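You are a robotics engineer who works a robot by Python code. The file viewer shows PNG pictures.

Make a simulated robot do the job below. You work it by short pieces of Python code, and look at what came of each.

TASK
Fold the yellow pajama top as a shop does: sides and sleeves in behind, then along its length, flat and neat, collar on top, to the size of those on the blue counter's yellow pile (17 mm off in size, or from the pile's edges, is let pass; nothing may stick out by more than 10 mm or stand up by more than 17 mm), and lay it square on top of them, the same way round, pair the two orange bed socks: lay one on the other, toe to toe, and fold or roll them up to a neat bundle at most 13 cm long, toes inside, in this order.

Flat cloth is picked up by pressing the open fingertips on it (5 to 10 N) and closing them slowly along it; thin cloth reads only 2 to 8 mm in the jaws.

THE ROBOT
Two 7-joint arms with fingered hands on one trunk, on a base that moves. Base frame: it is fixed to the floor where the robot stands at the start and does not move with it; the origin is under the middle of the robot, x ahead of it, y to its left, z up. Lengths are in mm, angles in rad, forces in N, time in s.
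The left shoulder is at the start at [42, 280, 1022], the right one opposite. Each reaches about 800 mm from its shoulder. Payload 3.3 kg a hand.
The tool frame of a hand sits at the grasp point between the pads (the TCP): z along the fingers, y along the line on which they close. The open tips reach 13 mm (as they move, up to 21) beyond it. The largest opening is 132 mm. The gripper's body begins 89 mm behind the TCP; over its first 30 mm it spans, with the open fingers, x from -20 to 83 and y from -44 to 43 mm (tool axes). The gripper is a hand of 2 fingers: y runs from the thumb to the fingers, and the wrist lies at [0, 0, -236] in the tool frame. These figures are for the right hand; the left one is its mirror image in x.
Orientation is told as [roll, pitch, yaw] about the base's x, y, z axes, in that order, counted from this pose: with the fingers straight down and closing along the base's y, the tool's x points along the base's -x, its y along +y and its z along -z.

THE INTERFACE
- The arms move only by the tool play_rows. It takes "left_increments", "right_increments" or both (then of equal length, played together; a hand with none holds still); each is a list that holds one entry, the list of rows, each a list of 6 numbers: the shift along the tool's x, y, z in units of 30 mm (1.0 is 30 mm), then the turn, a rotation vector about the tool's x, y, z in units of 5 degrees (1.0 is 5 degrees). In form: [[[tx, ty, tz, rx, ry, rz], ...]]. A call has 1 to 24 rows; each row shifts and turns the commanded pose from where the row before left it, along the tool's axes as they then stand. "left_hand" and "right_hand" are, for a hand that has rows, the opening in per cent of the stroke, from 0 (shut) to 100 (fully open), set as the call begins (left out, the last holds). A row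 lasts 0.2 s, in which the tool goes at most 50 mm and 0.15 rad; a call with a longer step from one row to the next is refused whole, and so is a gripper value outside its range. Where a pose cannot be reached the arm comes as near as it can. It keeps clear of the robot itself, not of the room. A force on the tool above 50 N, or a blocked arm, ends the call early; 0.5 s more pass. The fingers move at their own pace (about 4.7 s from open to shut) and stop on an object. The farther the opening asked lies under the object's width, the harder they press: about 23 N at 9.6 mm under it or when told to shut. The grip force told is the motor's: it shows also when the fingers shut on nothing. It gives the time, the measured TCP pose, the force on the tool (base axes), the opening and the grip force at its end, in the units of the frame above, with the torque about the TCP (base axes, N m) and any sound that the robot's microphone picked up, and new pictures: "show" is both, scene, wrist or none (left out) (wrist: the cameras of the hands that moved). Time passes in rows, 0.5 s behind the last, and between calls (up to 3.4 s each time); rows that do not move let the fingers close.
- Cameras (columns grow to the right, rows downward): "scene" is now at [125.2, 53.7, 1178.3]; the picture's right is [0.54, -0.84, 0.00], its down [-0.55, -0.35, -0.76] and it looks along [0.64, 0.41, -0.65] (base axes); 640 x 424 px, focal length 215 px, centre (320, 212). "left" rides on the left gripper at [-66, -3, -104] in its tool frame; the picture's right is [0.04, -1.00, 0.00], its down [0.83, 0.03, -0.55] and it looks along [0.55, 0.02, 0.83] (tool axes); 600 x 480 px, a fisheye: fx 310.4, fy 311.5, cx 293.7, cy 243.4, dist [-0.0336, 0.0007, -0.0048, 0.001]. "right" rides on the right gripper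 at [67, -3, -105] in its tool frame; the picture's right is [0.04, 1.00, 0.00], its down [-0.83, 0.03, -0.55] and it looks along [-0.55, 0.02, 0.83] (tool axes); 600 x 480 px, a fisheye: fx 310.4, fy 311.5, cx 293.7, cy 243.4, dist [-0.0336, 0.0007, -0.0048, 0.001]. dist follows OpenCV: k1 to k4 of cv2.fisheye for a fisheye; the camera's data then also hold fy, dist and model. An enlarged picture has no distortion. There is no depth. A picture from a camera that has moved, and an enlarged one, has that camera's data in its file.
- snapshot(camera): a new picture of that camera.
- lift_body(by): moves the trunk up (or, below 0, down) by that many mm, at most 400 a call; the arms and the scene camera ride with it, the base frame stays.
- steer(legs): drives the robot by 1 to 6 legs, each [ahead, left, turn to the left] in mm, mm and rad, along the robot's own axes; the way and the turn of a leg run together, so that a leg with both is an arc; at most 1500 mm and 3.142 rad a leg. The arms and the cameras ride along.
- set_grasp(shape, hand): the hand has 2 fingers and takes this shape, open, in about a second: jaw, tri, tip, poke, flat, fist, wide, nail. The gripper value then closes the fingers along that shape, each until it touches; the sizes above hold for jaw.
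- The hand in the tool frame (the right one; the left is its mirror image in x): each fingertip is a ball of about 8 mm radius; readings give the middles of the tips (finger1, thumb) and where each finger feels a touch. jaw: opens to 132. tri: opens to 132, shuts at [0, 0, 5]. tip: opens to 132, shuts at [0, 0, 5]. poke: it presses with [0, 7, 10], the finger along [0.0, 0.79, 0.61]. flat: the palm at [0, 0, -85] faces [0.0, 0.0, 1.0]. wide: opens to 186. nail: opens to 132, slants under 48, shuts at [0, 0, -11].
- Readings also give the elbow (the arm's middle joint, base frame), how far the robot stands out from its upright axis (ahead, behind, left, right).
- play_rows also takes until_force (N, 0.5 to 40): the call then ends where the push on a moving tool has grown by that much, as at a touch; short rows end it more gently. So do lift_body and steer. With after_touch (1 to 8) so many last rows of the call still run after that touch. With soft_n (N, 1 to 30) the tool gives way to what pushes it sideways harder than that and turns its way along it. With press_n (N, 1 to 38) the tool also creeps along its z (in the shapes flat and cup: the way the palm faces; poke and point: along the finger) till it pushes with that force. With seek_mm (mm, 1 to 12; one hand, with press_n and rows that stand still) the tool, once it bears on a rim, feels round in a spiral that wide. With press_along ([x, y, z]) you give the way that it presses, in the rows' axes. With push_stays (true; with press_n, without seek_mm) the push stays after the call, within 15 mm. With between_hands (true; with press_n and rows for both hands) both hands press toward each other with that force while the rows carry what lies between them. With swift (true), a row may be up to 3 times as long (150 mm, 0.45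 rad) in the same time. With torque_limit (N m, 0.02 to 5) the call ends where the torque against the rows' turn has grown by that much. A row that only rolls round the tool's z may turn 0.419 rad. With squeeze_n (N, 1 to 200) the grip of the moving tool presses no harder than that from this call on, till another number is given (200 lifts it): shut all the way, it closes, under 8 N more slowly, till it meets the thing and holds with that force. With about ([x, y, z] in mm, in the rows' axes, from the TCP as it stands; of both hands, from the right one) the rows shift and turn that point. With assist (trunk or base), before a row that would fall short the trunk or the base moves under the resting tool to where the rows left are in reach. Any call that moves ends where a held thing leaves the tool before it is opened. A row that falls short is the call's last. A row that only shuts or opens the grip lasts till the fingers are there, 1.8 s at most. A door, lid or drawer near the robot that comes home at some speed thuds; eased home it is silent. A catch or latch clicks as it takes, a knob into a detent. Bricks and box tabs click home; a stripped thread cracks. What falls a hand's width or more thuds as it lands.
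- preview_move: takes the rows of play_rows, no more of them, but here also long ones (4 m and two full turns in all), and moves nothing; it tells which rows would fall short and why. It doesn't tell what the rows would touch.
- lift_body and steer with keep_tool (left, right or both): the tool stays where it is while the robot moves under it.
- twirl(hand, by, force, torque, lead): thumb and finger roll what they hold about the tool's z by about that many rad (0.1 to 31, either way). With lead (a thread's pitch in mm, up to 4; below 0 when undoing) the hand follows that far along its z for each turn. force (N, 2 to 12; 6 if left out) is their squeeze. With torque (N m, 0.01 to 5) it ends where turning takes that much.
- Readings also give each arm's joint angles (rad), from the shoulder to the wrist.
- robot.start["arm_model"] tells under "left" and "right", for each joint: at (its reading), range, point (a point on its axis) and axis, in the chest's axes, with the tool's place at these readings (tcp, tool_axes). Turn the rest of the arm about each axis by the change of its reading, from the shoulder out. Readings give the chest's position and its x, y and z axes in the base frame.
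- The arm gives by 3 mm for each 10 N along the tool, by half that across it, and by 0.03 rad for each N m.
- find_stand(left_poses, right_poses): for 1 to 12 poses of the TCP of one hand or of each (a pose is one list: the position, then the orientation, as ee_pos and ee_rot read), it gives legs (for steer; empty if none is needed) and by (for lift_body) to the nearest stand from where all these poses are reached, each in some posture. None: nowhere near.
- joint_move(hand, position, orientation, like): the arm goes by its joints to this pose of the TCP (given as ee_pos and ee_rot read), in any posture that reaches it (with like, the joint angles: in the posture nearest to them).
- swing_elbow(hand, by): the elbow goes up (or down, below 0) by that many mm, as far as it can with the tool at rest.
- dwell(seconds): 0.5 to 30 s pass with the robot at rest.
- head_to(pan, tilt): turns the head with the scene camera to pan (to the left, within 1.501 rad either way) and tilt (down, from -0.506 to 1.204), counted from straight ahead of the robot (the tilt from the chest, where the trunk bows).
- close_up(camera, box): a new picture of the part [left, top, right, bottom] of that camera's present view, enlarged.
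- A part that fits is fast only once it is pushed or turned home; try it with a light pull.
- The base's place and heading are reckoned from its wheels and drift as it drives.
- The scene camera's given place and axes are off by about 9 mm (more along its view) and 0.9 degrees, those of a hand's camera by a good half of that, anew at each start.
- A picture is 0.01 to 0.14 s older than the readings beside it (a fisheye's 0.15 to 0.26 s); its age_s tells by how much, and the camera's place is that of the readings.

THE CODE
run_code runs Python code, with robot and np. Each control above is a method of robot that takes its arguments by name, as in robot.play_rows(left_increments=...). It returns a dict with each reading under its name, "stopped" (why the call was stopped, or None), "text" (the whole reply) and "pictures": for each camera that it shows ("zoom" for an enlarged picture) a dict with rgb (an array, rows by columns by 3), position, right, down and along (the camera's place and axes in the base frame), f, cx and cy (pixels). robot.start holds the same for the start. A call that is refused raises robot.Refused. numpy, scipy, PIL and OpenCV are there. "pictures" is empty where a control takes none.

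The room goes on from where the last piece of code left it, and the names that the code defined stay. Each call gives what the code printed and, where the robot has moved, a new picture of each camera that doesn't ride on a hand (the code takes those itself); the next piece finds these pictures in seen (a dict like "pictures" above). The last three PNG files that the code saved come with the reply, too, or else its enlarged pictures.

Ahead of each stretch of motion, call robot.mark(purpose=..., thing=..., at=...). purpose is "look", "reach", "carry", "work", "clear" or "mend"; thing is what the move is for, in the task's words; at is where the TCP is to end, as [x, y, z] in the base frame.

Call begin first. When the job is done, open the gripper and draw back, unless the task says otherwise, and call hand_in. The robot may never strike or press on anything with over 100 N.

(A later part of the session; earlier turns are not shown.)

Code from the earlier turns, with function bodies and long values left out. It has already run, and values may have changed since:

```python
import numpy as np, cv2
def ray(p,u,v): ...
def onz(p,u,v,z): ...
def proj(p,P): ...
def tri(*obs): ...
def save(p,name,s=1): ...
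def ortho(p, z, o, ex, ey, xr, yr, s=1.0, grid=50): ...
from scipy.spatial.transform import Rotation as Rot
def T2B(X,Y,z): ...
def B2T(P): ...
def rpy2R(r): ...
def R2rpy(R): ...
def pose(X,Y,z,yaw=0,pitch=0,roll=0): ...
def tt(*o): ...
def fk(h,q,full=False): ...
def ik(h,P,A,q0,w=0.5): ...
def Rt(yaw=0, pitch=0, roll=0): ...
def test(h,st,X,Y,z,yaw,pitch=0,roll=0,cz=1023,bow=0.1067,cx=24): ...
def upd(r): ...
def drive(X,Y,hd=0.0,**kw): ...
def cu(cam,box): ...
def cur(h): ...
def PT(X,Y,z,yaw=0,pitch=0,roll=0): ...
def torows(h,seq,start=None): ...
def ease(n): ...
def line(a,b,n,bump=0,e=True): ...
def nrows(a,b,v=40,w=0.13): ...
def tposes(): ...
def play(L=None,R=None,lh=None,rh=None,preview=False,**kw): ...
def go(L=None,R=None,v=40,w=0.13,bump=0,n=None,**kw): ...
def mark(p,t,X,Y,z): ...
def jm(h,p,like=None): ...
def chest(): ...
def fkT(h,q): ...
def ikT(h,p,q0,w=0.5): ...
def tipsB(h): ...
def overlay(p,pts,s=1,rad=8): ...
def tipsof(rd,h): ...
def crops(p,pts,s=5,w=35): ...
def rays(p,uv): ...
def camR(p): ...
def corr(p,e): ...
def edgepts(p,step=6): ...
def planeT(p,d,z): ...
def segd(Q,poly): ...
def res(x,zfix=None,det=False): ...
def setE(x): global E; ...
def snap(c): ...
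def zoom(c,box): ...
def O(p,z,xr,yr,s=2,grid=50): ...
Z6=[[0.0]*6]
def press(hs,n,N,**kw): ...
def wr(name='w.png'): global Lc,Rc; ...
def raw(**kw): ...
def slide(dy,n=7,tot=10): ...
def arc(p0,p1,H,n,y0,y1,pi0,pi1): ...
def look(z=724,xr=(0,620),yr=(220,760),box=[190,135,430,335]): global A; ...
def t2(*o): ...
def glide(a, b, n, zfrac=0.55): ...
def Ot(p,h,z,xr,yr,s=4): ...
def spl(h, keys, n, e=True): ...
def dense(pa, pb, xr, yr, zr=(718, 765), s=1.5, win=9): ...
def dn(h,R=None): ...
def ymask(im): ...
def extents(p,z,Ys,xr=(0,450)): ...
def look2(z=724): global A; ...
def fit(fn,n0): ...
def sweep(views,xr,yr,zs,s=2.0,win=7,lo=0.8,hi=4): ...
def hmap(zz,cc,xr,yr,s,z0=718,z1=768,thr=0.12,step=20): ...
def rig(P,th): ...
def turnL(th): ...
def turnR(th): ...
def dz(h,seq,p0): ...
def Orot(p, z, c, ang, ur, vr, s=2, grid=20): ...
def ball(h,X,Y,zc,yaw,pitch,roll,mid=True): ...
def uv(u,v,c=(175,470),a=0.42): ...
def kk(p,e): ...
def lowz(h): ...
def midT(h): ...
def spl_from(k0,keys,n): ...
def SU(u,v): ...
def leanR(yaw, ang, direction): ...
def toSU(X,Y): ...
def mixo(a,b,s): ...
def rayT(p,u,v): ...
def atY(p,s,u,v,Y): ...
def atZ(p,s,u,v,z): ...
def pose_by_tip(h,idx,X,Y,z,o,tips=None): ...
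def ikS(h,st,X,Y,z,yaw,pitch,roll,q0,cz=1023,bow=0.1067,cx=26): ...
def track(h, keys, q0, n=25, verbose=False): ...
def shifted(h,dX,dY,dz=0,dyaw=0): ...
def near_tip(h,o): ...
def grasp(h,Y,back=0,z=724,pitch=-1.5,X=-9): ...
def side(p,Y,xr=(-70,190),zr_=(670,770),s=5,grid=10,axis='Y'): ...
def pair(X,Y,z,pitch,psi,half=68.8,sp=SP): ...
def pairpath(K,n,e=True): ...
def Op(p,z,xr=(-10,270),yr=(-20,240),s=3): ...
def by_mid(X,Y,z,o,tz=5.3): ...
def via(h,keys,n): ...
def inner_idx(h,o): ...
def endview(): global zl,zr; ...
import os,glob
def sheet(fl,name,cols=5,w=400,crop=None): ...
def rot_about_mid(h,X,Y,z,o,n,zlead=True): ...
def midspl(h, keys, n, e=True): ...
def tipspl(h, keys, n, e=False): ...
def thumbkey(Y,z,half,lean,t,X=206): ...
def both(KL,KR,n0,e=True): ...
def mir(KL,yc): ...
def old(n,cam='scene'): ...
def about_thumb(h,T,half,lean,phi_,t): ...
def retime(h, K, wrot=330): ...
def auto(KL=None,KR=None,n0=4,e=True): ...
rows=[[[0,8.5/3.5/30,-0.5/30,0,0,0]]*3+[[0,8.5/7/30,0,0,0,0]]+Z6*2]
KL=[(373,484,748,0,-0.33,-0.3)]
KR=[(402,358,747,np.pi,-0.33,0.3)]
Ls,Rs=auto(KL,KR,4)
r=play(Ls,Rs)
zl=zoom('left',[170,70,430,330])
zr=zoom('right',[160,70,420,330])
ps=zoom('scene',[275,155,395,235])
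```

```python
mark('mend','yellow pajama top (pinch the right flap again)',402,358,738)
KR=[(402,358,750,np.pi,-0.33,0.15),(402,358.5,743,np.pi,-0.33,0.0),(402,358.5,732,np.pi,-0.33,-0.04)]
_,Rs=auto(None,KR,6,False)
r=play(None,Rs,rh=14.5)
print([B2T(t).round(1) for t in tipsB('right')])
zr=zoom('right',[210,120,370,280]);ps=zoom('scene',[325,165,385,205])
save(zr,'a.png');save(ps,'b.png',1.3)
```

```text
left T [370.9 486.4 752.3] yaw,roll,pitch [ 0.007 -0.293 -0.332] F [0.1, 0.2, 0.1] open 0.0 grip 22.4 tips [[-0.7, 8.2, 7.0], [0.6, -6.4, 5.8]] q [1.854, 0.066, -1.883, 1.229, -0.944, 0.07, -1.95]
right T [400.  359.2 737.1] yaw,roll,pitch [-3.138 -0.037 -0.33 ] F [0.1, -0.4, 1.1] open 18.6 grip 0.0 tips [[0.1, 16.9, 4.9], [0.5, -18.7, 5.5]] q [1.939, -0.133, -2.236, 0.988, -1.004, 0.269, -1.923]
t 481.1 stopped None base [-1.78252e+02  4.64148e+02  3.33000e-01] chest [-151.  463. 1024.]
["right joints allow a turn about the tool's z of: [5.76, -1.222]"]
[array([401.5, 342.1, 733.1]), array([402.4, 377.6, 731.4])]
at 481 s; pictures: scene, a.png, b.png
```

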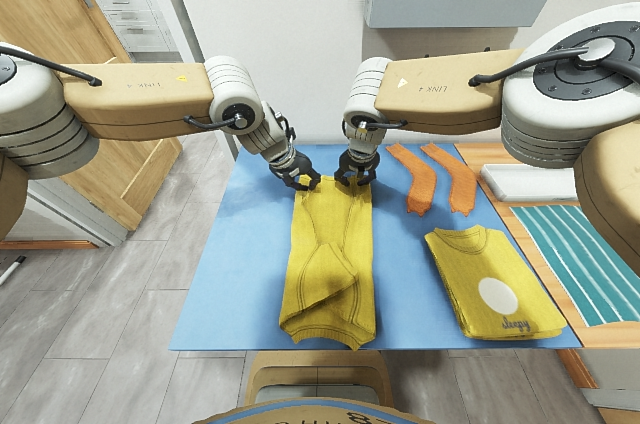

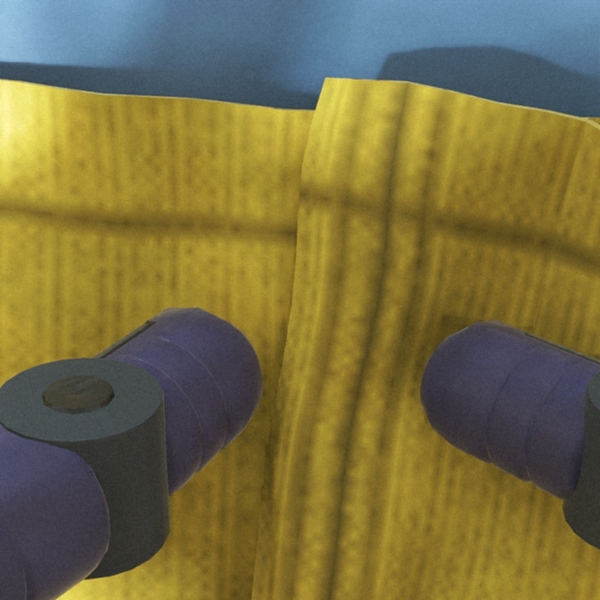

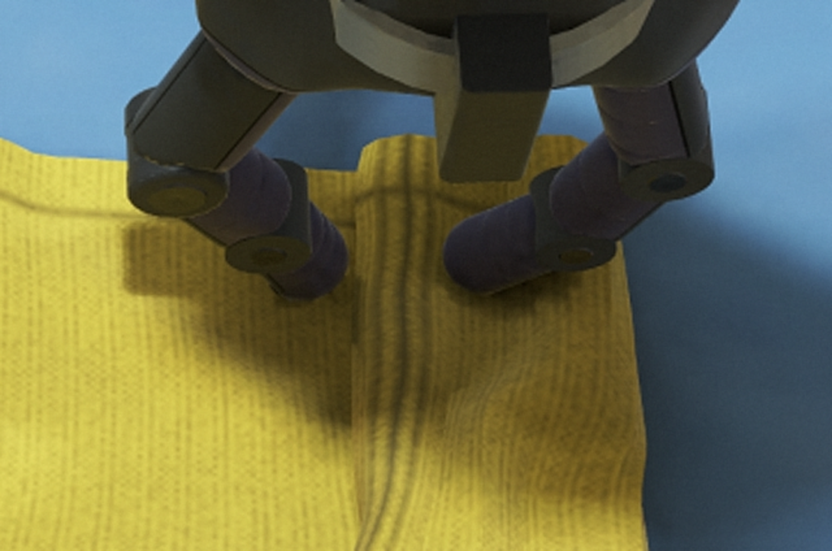

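```python
KR=[(402,357.5,731.5,np.pi,-0.33,-0.01,1.5),(402,355.5,733,np.pi,-0.33,0.12,3.5),(402,355.5,733,np.pi,-0.33,0.12,6)]
Rs=midspl('right',KR,6,False)
r=play(None,Rs,rh=0)
print([B2T(t).round(1) for t in tipsB('right')])
_,Rs=auto(None,[(402,358,747,np.pi,-0.33,0.3)],4)
r=play(None,Rs)
zr=zoom('right',[180,90,400,310]);ps=zoom('scene',[305,160,395,220]);zl=zoom('left',[330,90,560,320])
save(np.hstack([zl['rgb'],zr['rgb']]),'a.png');save(ps,'b.png',1.5)
```

```text
left T [370.9 486.  752.2] yaw,roll,pitch [ 0.007 -0.293 -0.332] F [0.4, 0.3, 0.2] open 0.0 grip 22.9 tips [[-0.7, 8.2, 7.0], [0.6, -6.4, 5.8]] q [1.854, 0.066, -1.885, 1.227, -0.944, 0.07, -1.951]
right T [400.4 354.1 738.9] yaw,roll,pitch [ 3.14   0.113 -0.332] F [-0.5, -1.1, 2.4] open 0.0 grip 23.1 tips [[0.3, 9.0, 6.2], [1.0, -7.2, 5.4]] q [1.944, 0.051, -2.164, 1.154, -0.887, 0.211, -1.95]
t 482.7 stopped None base [-1.78252e+02  4.64148e+02  3.33000e-01] chest [-151.  463. 1024.]
["right joints allow a turn about the tool's z of: [5.585, -1.222]"]
[array([403. , 345.9, 732.2]), array([402.9, 361.9, 734.9])]
left T [370.9 485.9 752.3] yaw,roll,pitch [ 0.007 -0.293 -0.334] F [0.3, 0.3, 0.3] open 0.0 grip 23.3 tips [[-0.7, 8.2, 7.0], [0.6, -6.4, 5.8]] q [1.855, 0.066, -1.883, 1.229, -0.944, 0.07, -1.95]
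right T [400.4 356.7 751.6] yaw,roll,pitch [-3.14   0.305 -0.33 ] F [-0.2, -1.0, 0.0] open 0.0 grip 23.1 tips [[0.3, 9.0, 6.2], [1.0, -7.2, 5.4]] q [1.936, 0.223, -2.101, 1.255, -0.752, 0.234, -2.023]
t 484.6 stopped None base [-1.78252e+02  4.64148e+02  3.33000e-01] chest [-151.  463. 1024.]
["right joints allow a turn about the tool's z of: [5.585, -1.222]"]
at 485 s; pictures: scene, a.png, b.png
```

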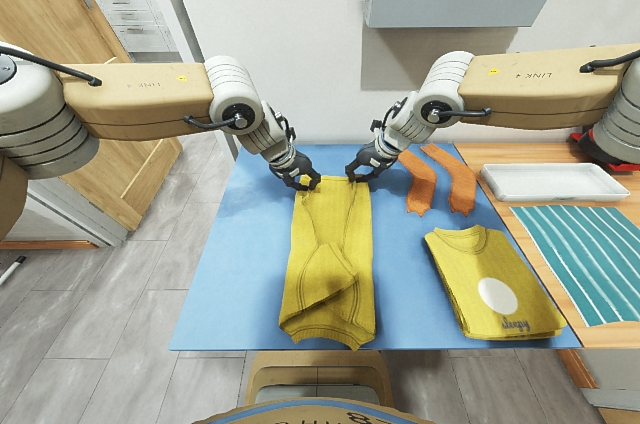

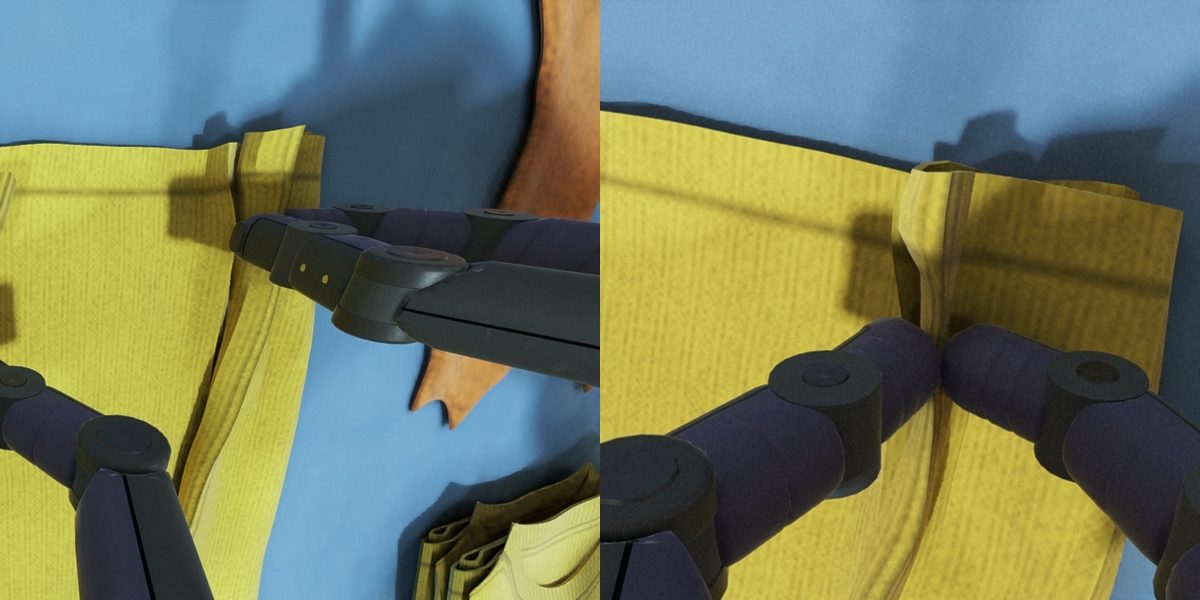

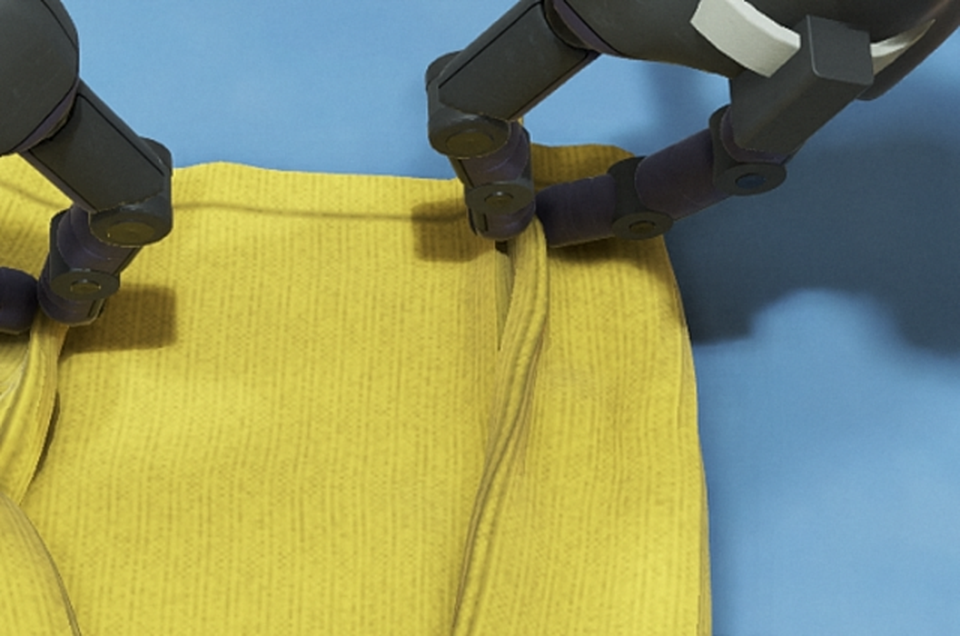

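```python
mark('mend','yellow pajama top (draw the flaps inward)',386,445,750)
KL=[(378,468,752,0,-0.33,-0.6),(386,443,747,0,-0.33,-0.68)];KR=[(403,368,750,np.pi,-0.33,0.6),(405,385,746,np.pi,-0.33,0.68)]
Ls,Rs=auto(KL,KR,9)
r=play(Ls,Rs,preview=True)
if 'every row is in reach' in r['text']:
    r=play(Ls,Rs)
    zl=zoom('left',[130,30,470,370]);zr=zoom('right',[120,30,460,370]);ps=zoom('scene',[235,155,435,365])
    save(np.hstack([zl['rgb'],zr['rgb']]),'a.png');save(zoom('scene',[265,155,405,265]),'b.png',1.5);save(O(ps,733,(-20,480),(280,580),2,20),'c.png')
```

```text
every row is in reach
left fingertips at the last pose, as now bent (base frame): [[634.0, 579.0, 741.0], [635.0, 568.0, 751.0]]
right fingertips at the last pose, as now bent (base frame): [[674.0, 520.0, 739.0], [667.0, 531.0, 749.0]]
left T [385.2 446.  751.4] yaw,roll,pitch [-0.005 -0.683 -0.329] F [-0.2, 0.1, 0.4] open 0.0 grip 22.4 tips [[-0.7, 8.2, 7.0], [0.6, -6.4, 5.8]] q [1.681, 0.206, -1.805, 1.171, -0.607, 0.215, -2.168]
right T [403.6 381.3 749.1] yaw,roll,pitch [ 3.141  0.682 -0.332] F [-0.5, -0.5, 0.0] open 0.0 grip 23.0 tips [[0.3, 9.0, 6.2], [0.3, -6.2, 6.0]] q [1.763, 0.394, -2.004, 1.21, -0.456, 0.394, -2.187]
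t 486.8 stopped None base [-1.78252e+02  4.64148e+02  3.33000e-01] chest [-151.  463. 1024.]
["left joints allow a turn about the tool's z of: [1.396, -6.283]", "right joints allow a turn about the tool's z of: [6.283, -1.222]"]
at 487 s; pictures: scene, a.png, b.png, c.png
```

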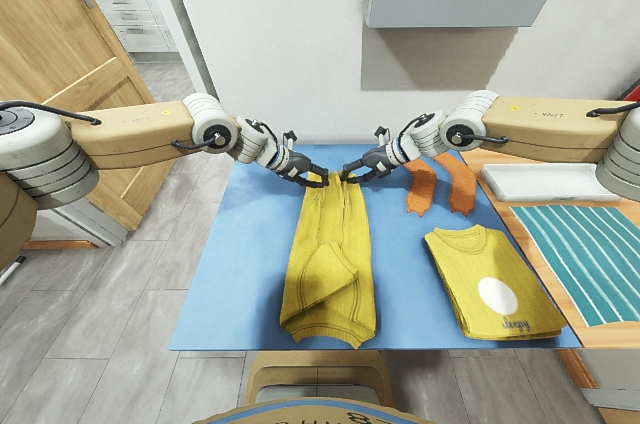

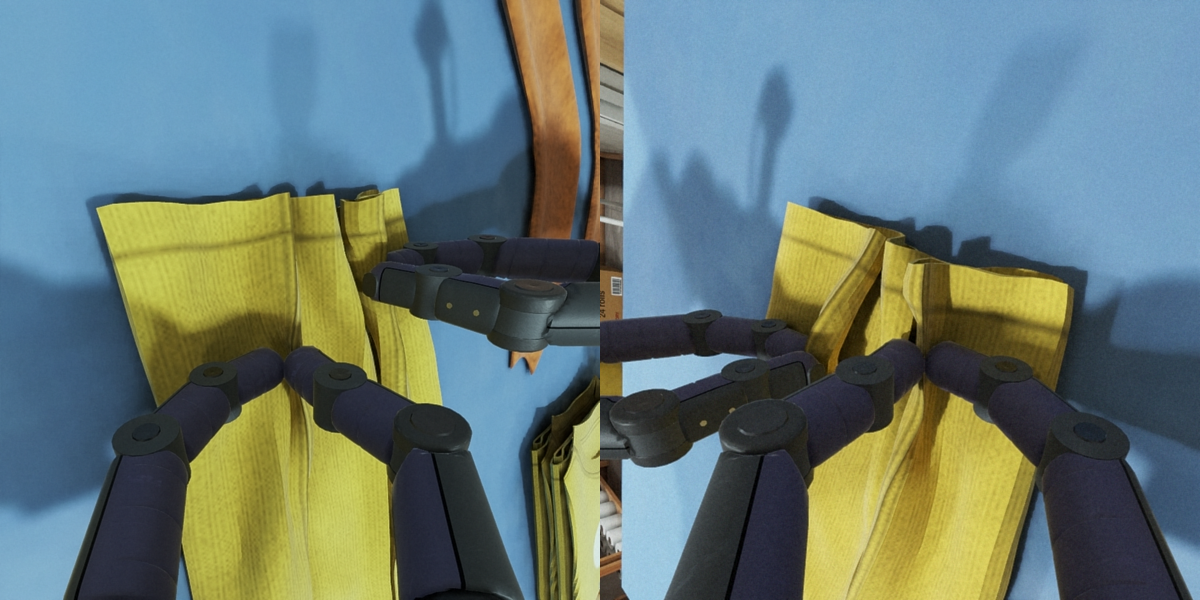

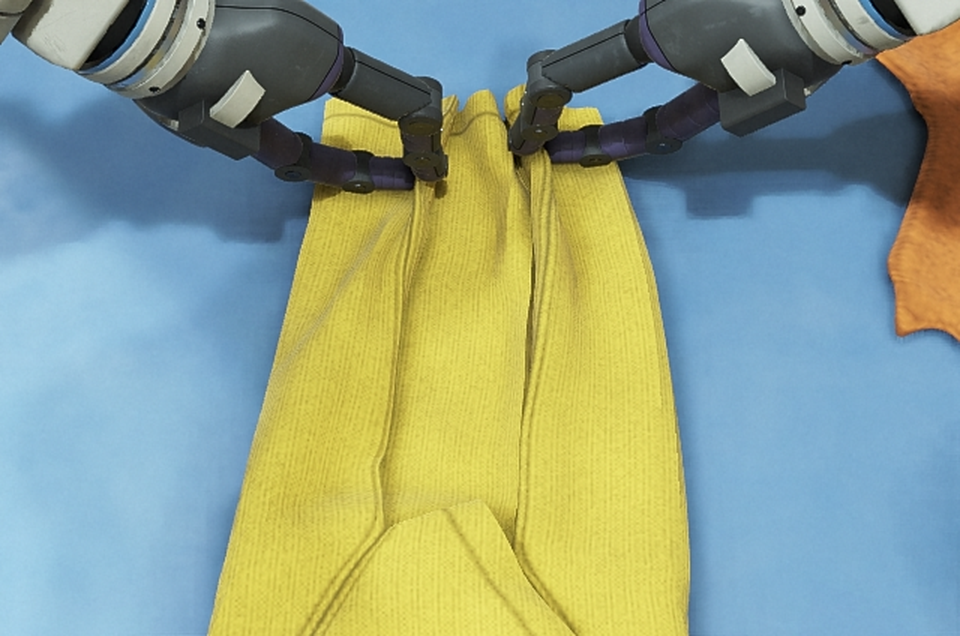

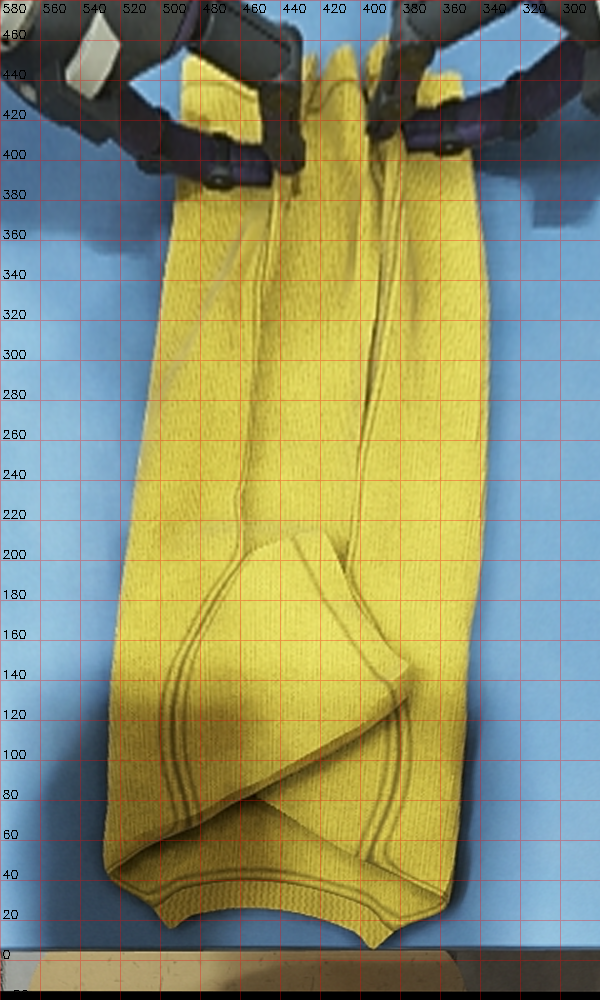

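```python
mark('mend','yellow pajama top (stand the flaps up)',380,525,790)
KL=[(384,478,778,0,-0.33,-0.68),(378,528,785,0,-0.33,-0.7)];KR=[(403,350,775,np.pi,-0.33,0.68),(398,302,782,np.pi,-0.33,0.7)]
Ls,Rs=auto(KL,KR,9)
r=play(Ls,Rs)
zl=zoom('left',[130,30,470,370]);zr=zoom('right',[120,30,460,370]);ps=zoom('scene',[235,155,435,365])
save(np.hstack([zl['rgb'],zr['rgb']]),'a.png');save(zoom('scene',[265,155,405,265]),'b.png',1.5);save(O(ps,733,(-20,480),(280,580),2,20),'c.png')
```

```text
left T [376.8 531.6 789.2] yaw,roll,pitch [ 0.004 -0.695 -0.33 ] F [0.1, -0.1, 0.2] open 0.0 grip 23.0 tips [[-0.7, 8.2, 7.0], [0.6, -6.4, 5.8]] q [1.766, 0.485, -1.782, 1.398, -0.661, 0.272, -2.197]
right T [396.8 298.8 786.3] yaw,roll,pitch [-3.14   0.696 -0.324] F [-0.6, -0.5, 0.1] open 0.0 grip 23.1 tips [[0.3, 9.0, 6.2], [0.3, -6.2, 6.0]] q [1.869, 0.599, -2.035, 1.285, -0.51, 0.536, -2.269]
t 490.2 stopped None base [-1.78252e+02  4.64148e+02  3.33000e-01] chest [-151.  463. 1024.]
["left joints allow a turn about the tool's z of: [1.222, -5.76]", "right joints allow a turn about the tool's z of: [5.934, -1.047]"]
at 491 s; pictures: scene, a.png, b.png, c.png
```

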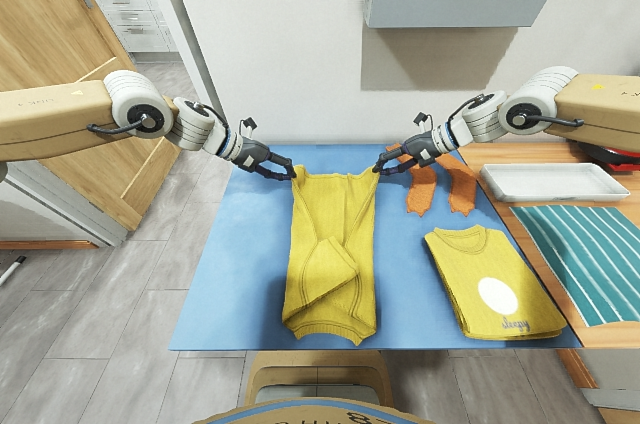

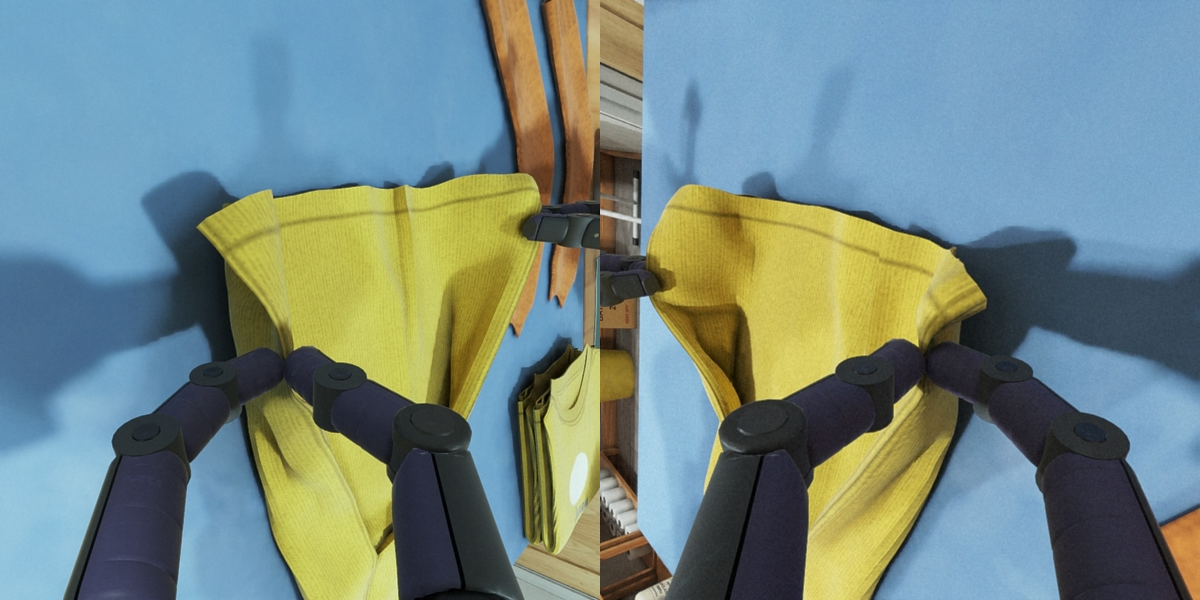

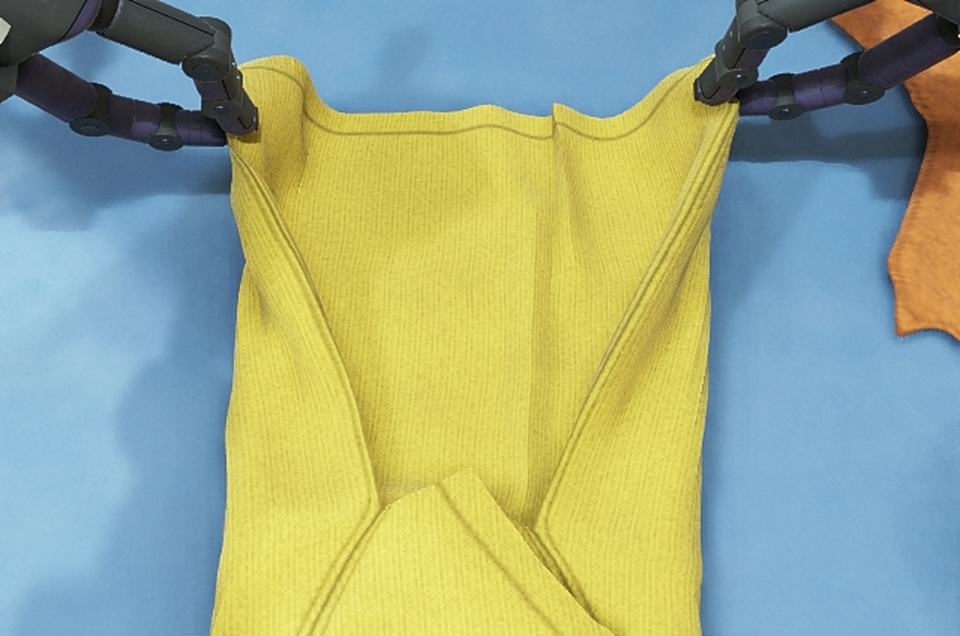

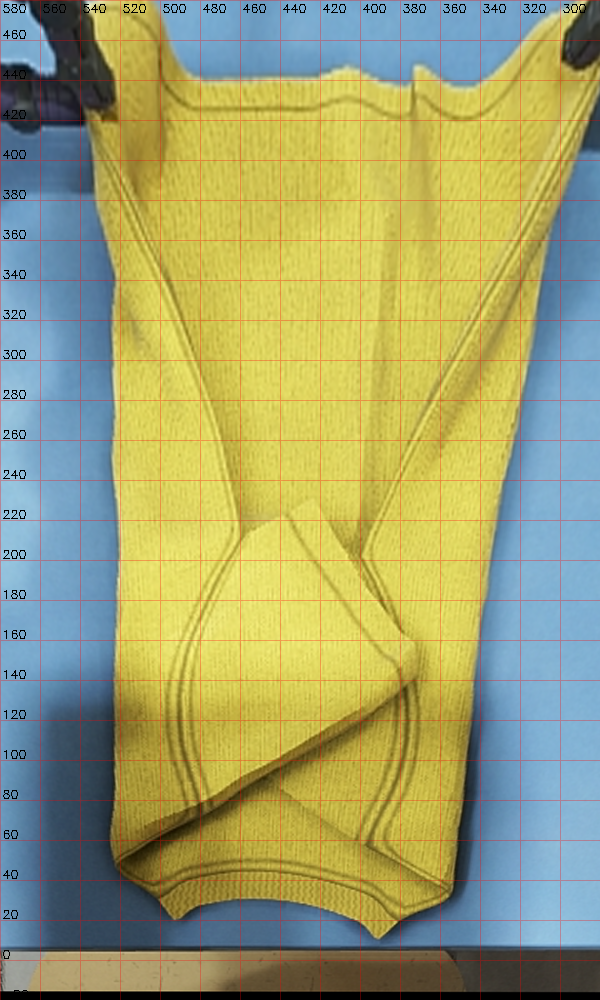

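```python
mark('mend','yellow pajama top (fold the flaps down)',388,446,750)
KL=[(380,495,808,0,-0.33,-0.68),(383,455,800,0,-0.33,-0.68),(386,444,775,0,-0.33,-0.66),(389,443,747,0,-0.33,-0.64)]
KR=[(400,335,806,np.pi,-0.33,0.68),(404,376,798,np.pi,-0.33,0.68),(407,387,773,np.pi,-0.33,0.66),(410,388,746,np.pi,-0.33,0.64)]
Ls,Rs=auto(KL,KR,16)
r=play(Ls,Rs)
zl=zoom('left',[130,30,470,370]);zr=zoom('right',[120,30,460,370]);ps=zoom('scene',[235,155,435,365])
save(np.hstack([zl['rgb'],zr['rgb']]),'a.png');save(zoom('scene',[265,155,405,265]),'b.png',1.5);save(O(ps,733,(-20,480),(280,580),2,20),'c.png')
```

```text
left T [387.3 445.8 751.3] yaw,roll,pitch [-0.005 -0.649 -0.329] F [0.3, 0.2, 0.6] open 0.0 grip 22.5 tips [[0.1, 9.0, 6.9], [0.0, -5.5, 5.2]] q [1.698, 0.18, -1.815, 1.152, -0.637, 0.206, -2.154]
right T [408.6 385.1 750. ] yaw,roll,pitch [ 3.135  0.644 -0.334] F [-0.4, -0.3, 0.5] open 0.0 grip 23.6 tips [[0.3, 9.0, 6.2], [0.3, -6.2, 6.0]] q [1.775, 0.354, -2.005, 1.18, -0.496, 0.382, -2.171]
t 494.4 stopped None base [-1.78252e+02  4.64148e+02  3.33000e-01] chest [-151.  463. 1024.]
["left joints allow a turn about the tool's z of: [1.396, -6.283]", "right joints allow a turn about the tool's z of: [6.283, -1.222]"]
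at 495 s; pictures: scene, a.png, b.png, c.png
```

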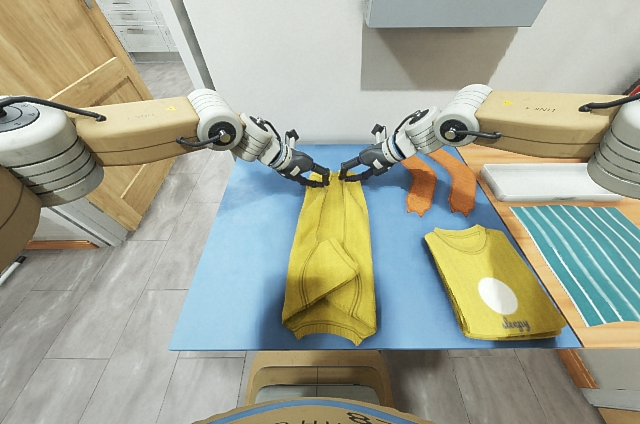

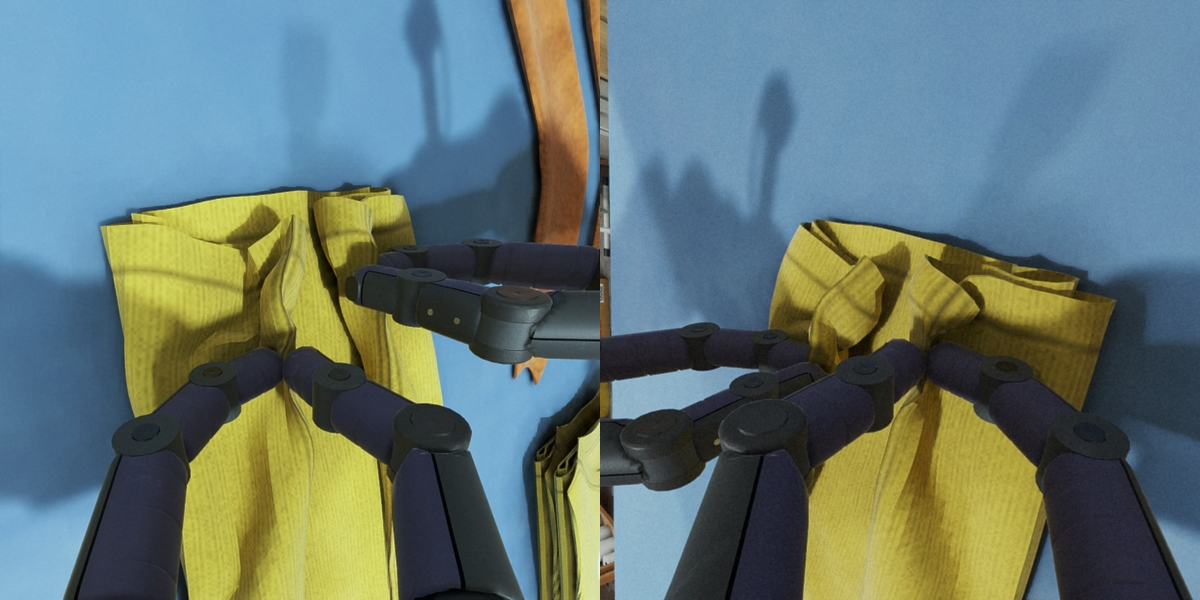

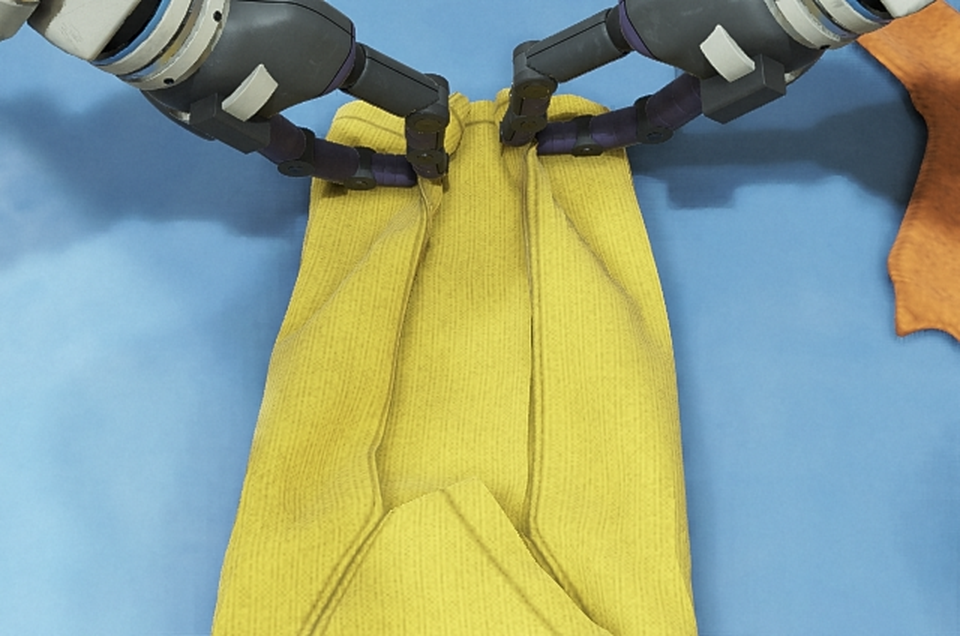

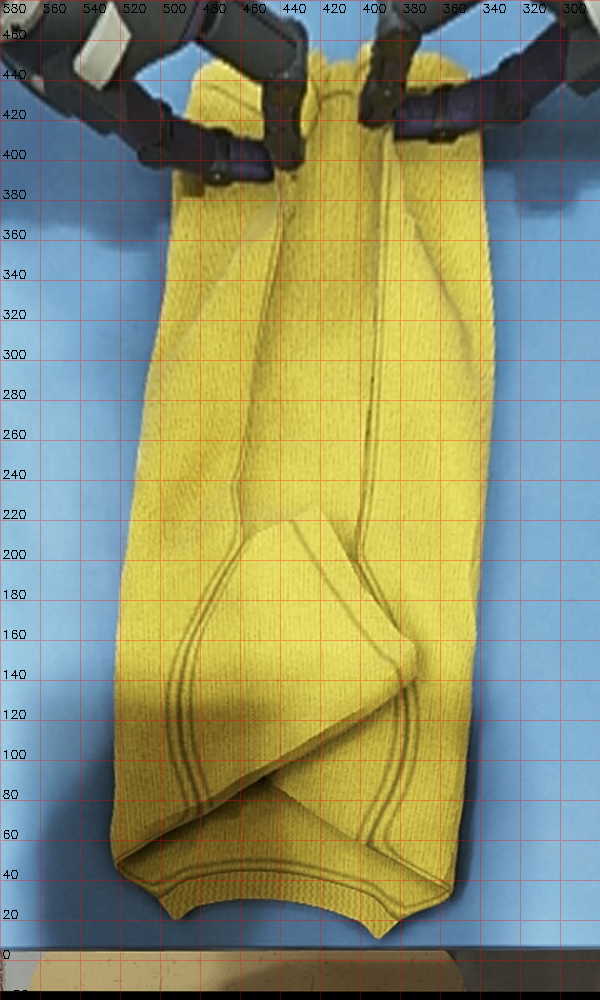

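```python
names=sorted([os.path.basename(f)[:-4] for f in glob.glob('pics/*_zoom.png')]);print([n[:3] for n in names if 400<int(n[:3])<500])
ims=[]
for n in ['417_scene','446_scene','461_scene','483_scene']:
    im=O(old(n),737,(-60,260),(320,570),2,20);cv2.putText(im,n,(5,620),0,0.7,(255,0,0),2);ims.append(im)
save(np.hstack(ims),'a.png')
```

```text
['402', '404', '405', '410', '412', '416', '418', '419', '420', '423', '424', '425', '429', '430', '431', '434', '435', '436', '440', '445', '451', '453', '454', '455', '460', '465', '470', '475', '482', '484', '485', '486', '493', '495', '496']
at 495 s; pictures: a.png
```

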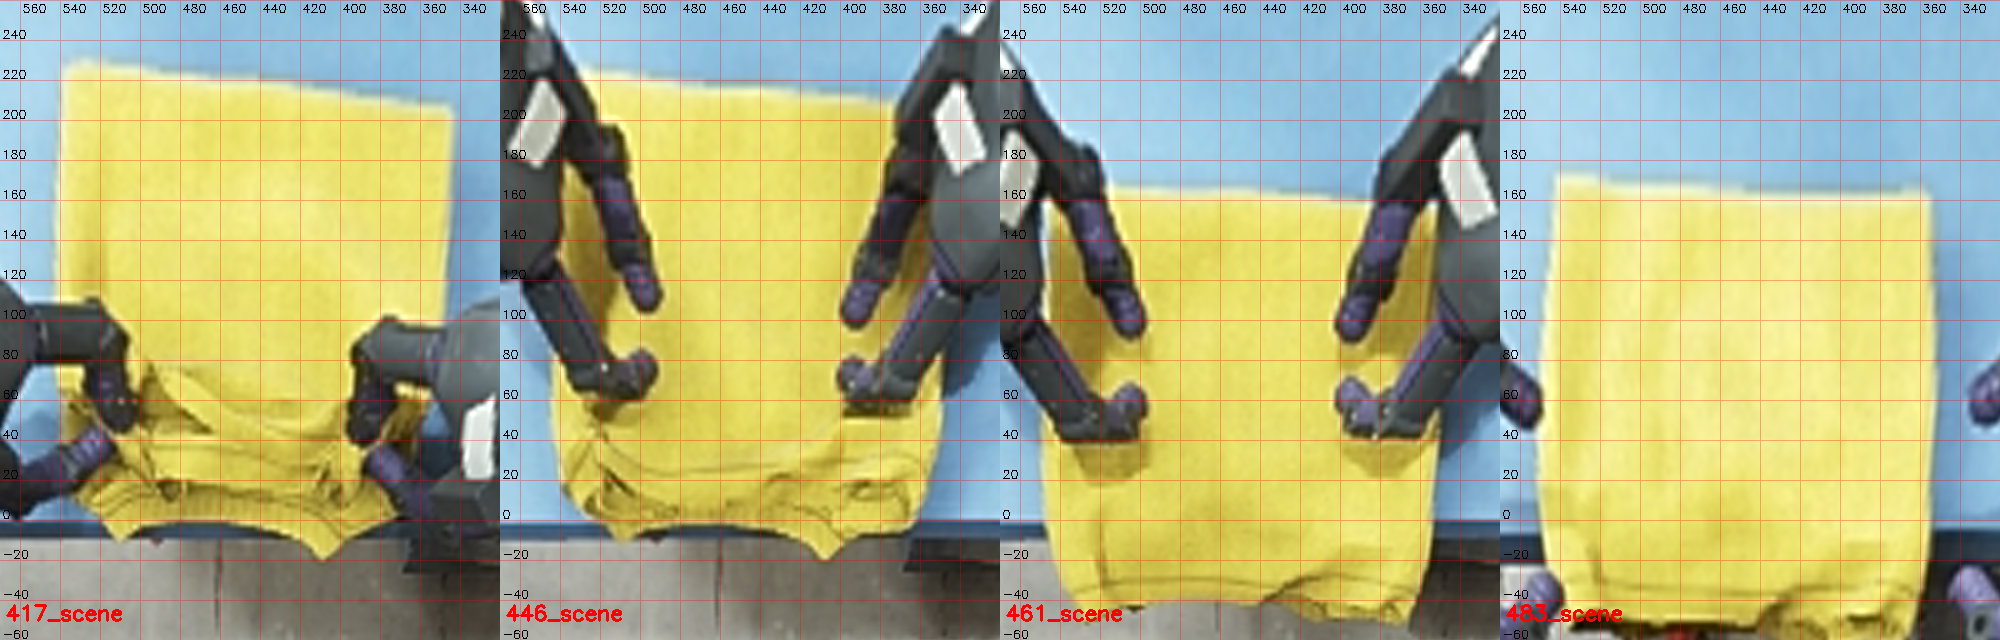

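```python
mark('mend','yellow pajama top (lay the flap edges down and let go)',389,452,745)
KL=[(389,450,746,0,-0.33,-0.56),(389,450,741,0,-0.33,-0.5)];KR=[(410,382,745,np.pi,-0.33,0.64),(410,382,742,np.pi,-0.33,0.62)]
Ls,Rs=auto(KL,KR,4)
r=play(Ls,Rs)
KL=[(389,444,744,0,-0.33,-0.52,3),(389,446,752,0,-0.33,-0.58,5),(392,475,785,0.3,-0.3,-0.6,9)]
Ls,_=fit(lambda n:(midspl('left',KL,n,False),None),9)
r=play(Ls,None,lh=12)
KR=[(410,388,744,np.pi,-0.33,0.52,3),(410,387,752,np.pi,-0.33,0.58,5),(405,360,785,np.pi-0.3,-0.3,0.6,9)]
_,Rs=fit(lambda n:(None,midspl('right',KR,n,False)),9)
r=play(None,Rs,rh=12)
zl=zoom('left',[130,30,470,370]);zr=zoom('right',[120,30,460,370]);ps=zoom('scene',[235,155,435,365])
save(np.hstack([zl['rgb'],zr['rgb']]),'a.png');save(ps,'b.png',1.4);save(O(ps,733,(-20,480),(280,580),2,20),'c.png')
```

```text
left T [387.9 452.2 745.5] yaw,roll,pitch [ 0.003 -0.495 -0.33 ] F [0.2, 0.1, 0.7] open 0.0 grip 22.7 tips [[0.1, 9.0, 6.9], [-0.2, -6.1, 4.8]] q [1.756, 0.091, -1.854, 1.117, -0.759, 0.152, -2.08]
right T [409.1 378.6 745.8] yaw,roll,pitch [-3.14   0.615 -0.327] F [-0.5, -0.3, 0.3] open 0.0 grip 23.1 tips [[0.3, 9.0, 6.2], [0.3, -6.2, 6.0]] q [1.784, 0.349, -2.019, 1.175, -0.513, 0.379, -2.175]
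t 496.1 stopped None base [-1.78252e+02  4.64148e+02  3.33000e-01] chest [-151.  463. 1024.]
["left joints allow a turn about the tool's z of: [1.396, -6.283]", "right joints allow a turn about the tool's z of: [6.283, -1.222]"]
left T [391.  478.3 788.9] yaw,roll,pitch [ 0.303 -0.6   -0.305] F [0.6, -0.3, 0.2] open 15.0 grip 0.1 tips [[-0.2, 17.0, 4.8], [0.1, -16.7, 5.1]] q [1.765, 0.236, -1.717, 1.164, -0.819, 0.239, -1.874]
right T [409.  379.  745.8] yaw,roll,pitch [-3.14   0.615 -0.327] F [-0.7, -0.3, 0.3] open 0.0 grip 22.7 tips [[0.3, 9.0, 6.2], [0.3, -6.2, 6.0]] q [1.784, 0.349, -2.019, 1.176, -0.513, 0.379, -2.175]
t 498.4 stopped None base [-1.78252e+02  4.64148e+02  3.33000e-01] chest [-151.  463. 1024.]
["left joints allow a turn about the tool's z of: [1.745, -5.585]"]
left T [390.7 477.8 789. ] yaw,roll,pitch [ 0.301 -0.599 -0.304] F [0.3, 0.3, 0.4] open 15.0 grip 0.1 tips [[-0.2, 17.0, 4.8], [0.1, -16.7, 5.1]] q [1.766, 0.234, -1.717, 1.166, -0.82, 0.239, -1.874]
right T [403.5 356.6 789.2] yaw,roll,pitch [ 2.846  0.605 -0.307] F [-0.5, -0.1, 0.1] open 18.6 grip 0.0 tips [[-0.2, 16.1, 4.7], [-0.7, -16.5, 3.9]] q [1.857, 0.422, -1.927, 1.227, -0.672, 0.415, -1.909]
t 500.7 stopped None base [-1.78252e+02  4.64148e+02  3.33000e-01] chest [-151.  463. 1024.]
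["right joints allow a turn about the tool's z of: [5.585, -1.571]"]
at 501 s; pictures: scene, a.png, b.png, c.png
```

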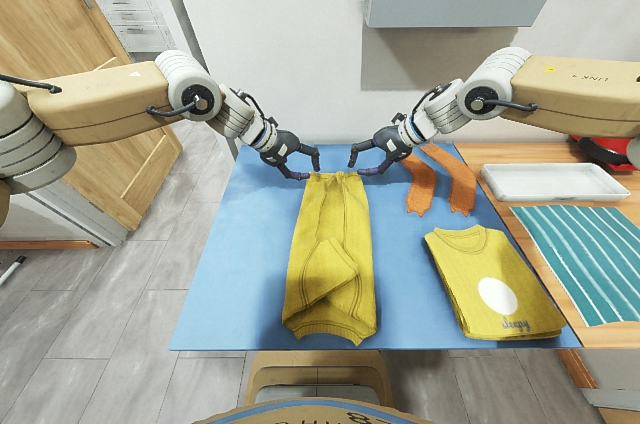

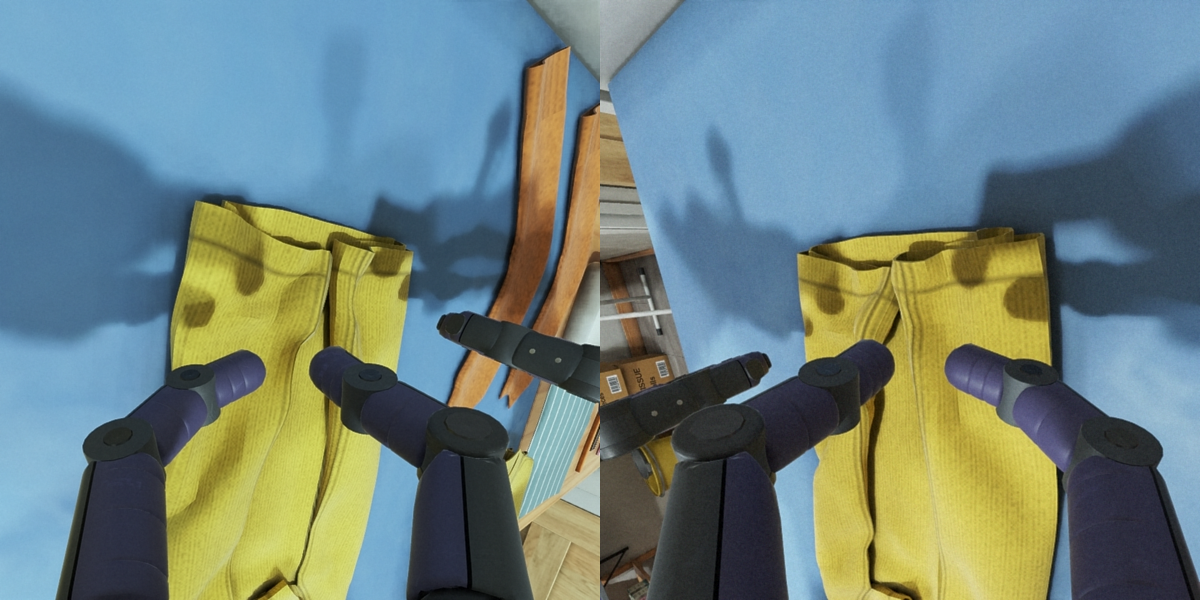

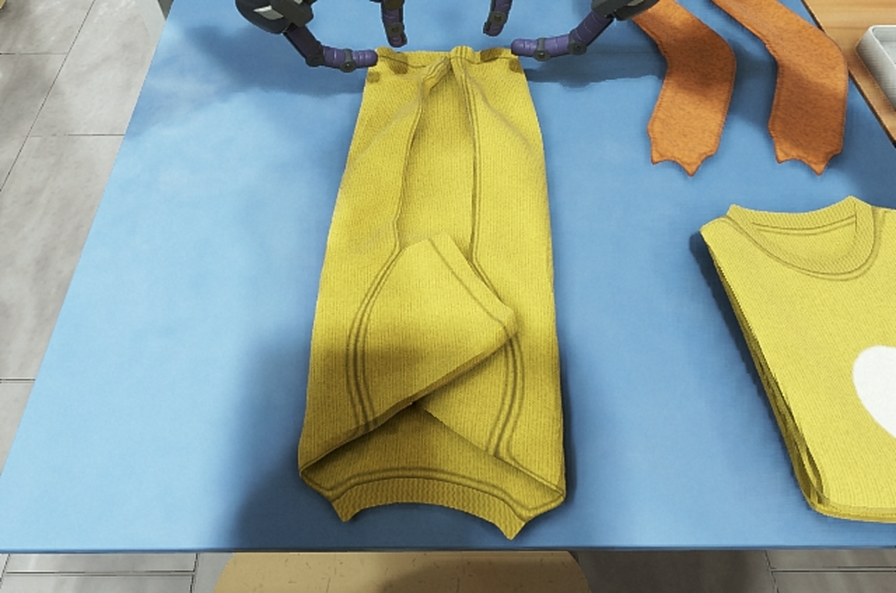

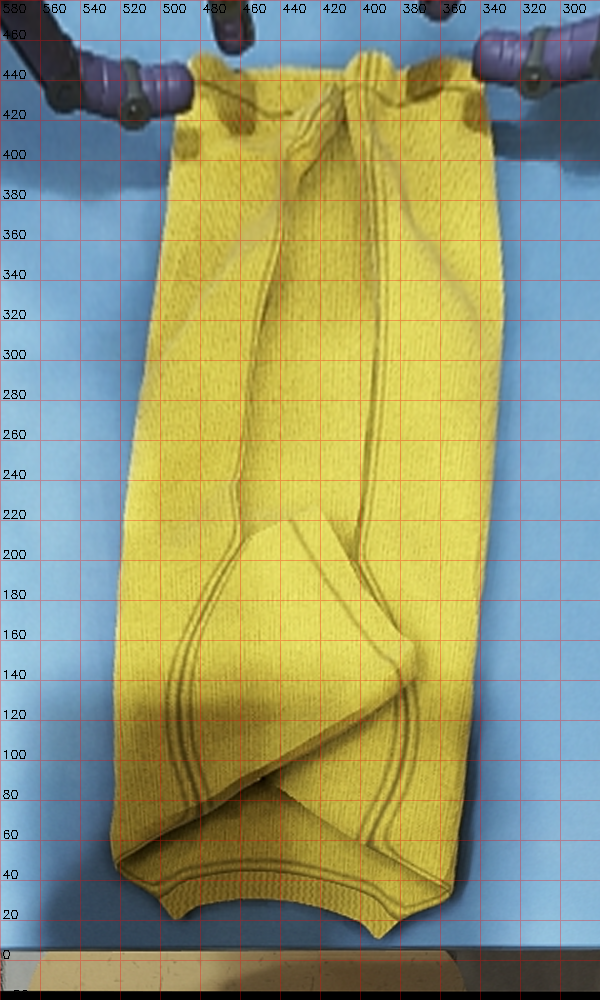

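```python
mark('mend','yellow pajama top (pinch the flap edges at the middle)',284,459,760)
KL=[(320,470,782,0.1,-0.05,-0.3),(285,460,765,0,0.08,-0.06)];KR=[(310,370,785,np.pi-0.1,-0.35,0.35),(247,391,765,np.pi,-0.33,0.06)]
Ls,Rs=auto(KL,KR,8)
r=play(Ls,Rs,preview=True)
if 'every row is in reach' in r['text']:
    r=play(Ls,Rs,lh=14.5,rh=14.5)
    print([B2T(t).round(1) for h in('left','right') for t in tipsB(h)])
    zl=zoom('left',[150,40,450,340]);zr=zoom('right',[150,40,450,340]);ps=zoom('scene',[265,175,405,285])
    save(np.hstack([zl['rgb'],zr['rgb']]),'a.png');save(ps,'b.png',1.4)
    save(np.hstack([Ot(zl,'left',730,(200,340),(410,520),4),Ot(zr,'right',730,(200,340),(330,440),4)]),'c.png')
```

```text
left hand would fall short: row 7, 8 (row 7: the arm would meet the robot's body; short by 9.0 mm and 0.052 rad; the last pose is in reach with the trunk moved by -250.0 mm; with assist the robot looks for a place from which the rows are in reach)
left fingertips at the last pose, as now bent (base frame): [[526.0, 572.0, 764.0], [537.0, 541.0, 766.0]]
right fingertips at the last pose, as now bent (base frame): [[524.0, 464.0, 765.0], [512.0, 495.0, 768.0]]
at 501 s; pictures: scene
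```

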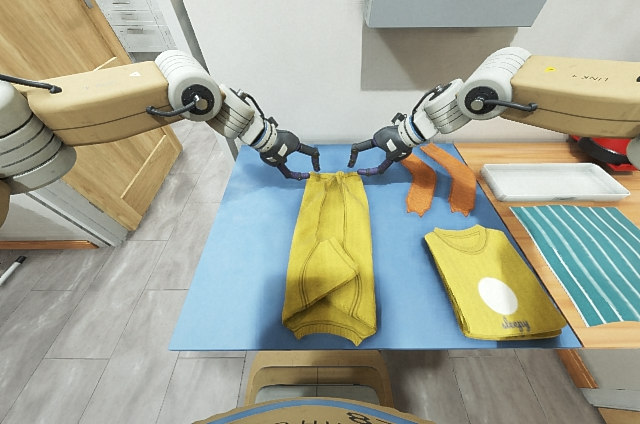

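```python
r=drive(-170,422)
KL=[(330,455,782,0.1,-0.12,-0.3),(285,460,765,0,0.03,-0.08)]
KR=[(315,355,785,np.pi-0.1,-0.35,0.35),(247,391,765,np.pi,-0.33,0.08)]
Ls,Rs=auto(KL,KR,8)
r=play(Ls,Rs,preview=True)
if 'every row is in reach' in r['text']:
    r=play(Ls,Rs,lh=14.5,rh=14.5)
    print([B2T(t).round(1) for h in('left','right') for t in tipsB(h)])
    zl=zoom('left',[150,40,450,340]);zr=zoom('right',[150,40,450,340]);ps=zoom('scene',[245,175,385,285])
    save(np.hstack([zl['rgb'],zr['rgb']]),'a.png');save(ps,'b.png',1.4)
    save(np.hstack([Ot(zl,'left',730,(200,340),(410,520),4),Ot(zr,'right',730,(200,340),(330,440),4)]),'c.png')
```

```text
every row is in reach
left fingertips at the last pose, as now bent (base frame): [[526.0, 572.0, 764.0], [537.0, 541.0, 766.0]]
right fingertips at the last pose, as now bent (base frame): [[524.0, 464.0, 764.0], [512.0, 495.0, 767.0]]
left T [285.  460.8 770.9] yaw,roll,pitch [ 0.002 -0.08   0.031] F [0.8, -0.1, 0.5] open 18.0 grip 0.1 tips [[-0.6, 17.3, 5.3], [0.4, -18.3, 4.3]] q [2.002, -0.131, -1.983, 1.107, -1.227, 0.543, -1.866]
right T [243.9 390.8 770.2] yaw,roll,pitch [ 3.141  0.077 -0.33 ] F [-0.5, -0.4, 0.0] open 20.4 grip 0.1 tips [[-0.1, 17.0, 5.3], [0.1, -17.7, 3.7]] q [2.084, -0.037, -1.888, 1.812, -1.168, -0.021, -1.306]
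t 503.9 stopped None base [-1.68662e+02  4.23172e+02  3.40000e-01] chest [-144.  422. 1024.]
["left joints allow a turn about the tool's z of: [1.571, -5.061]", "right joints allow a turn about the tool's z of: [4.363, -1.745]"]
[array([285.4, 477.6, 764.2]), array([284.5, 442.2, 768.1]), array([246. , 374.3, 763.9]), array([244.8, 408.8, 768. ])]
at 504 s; pictures: scene, a.png, b.png, c.png
```

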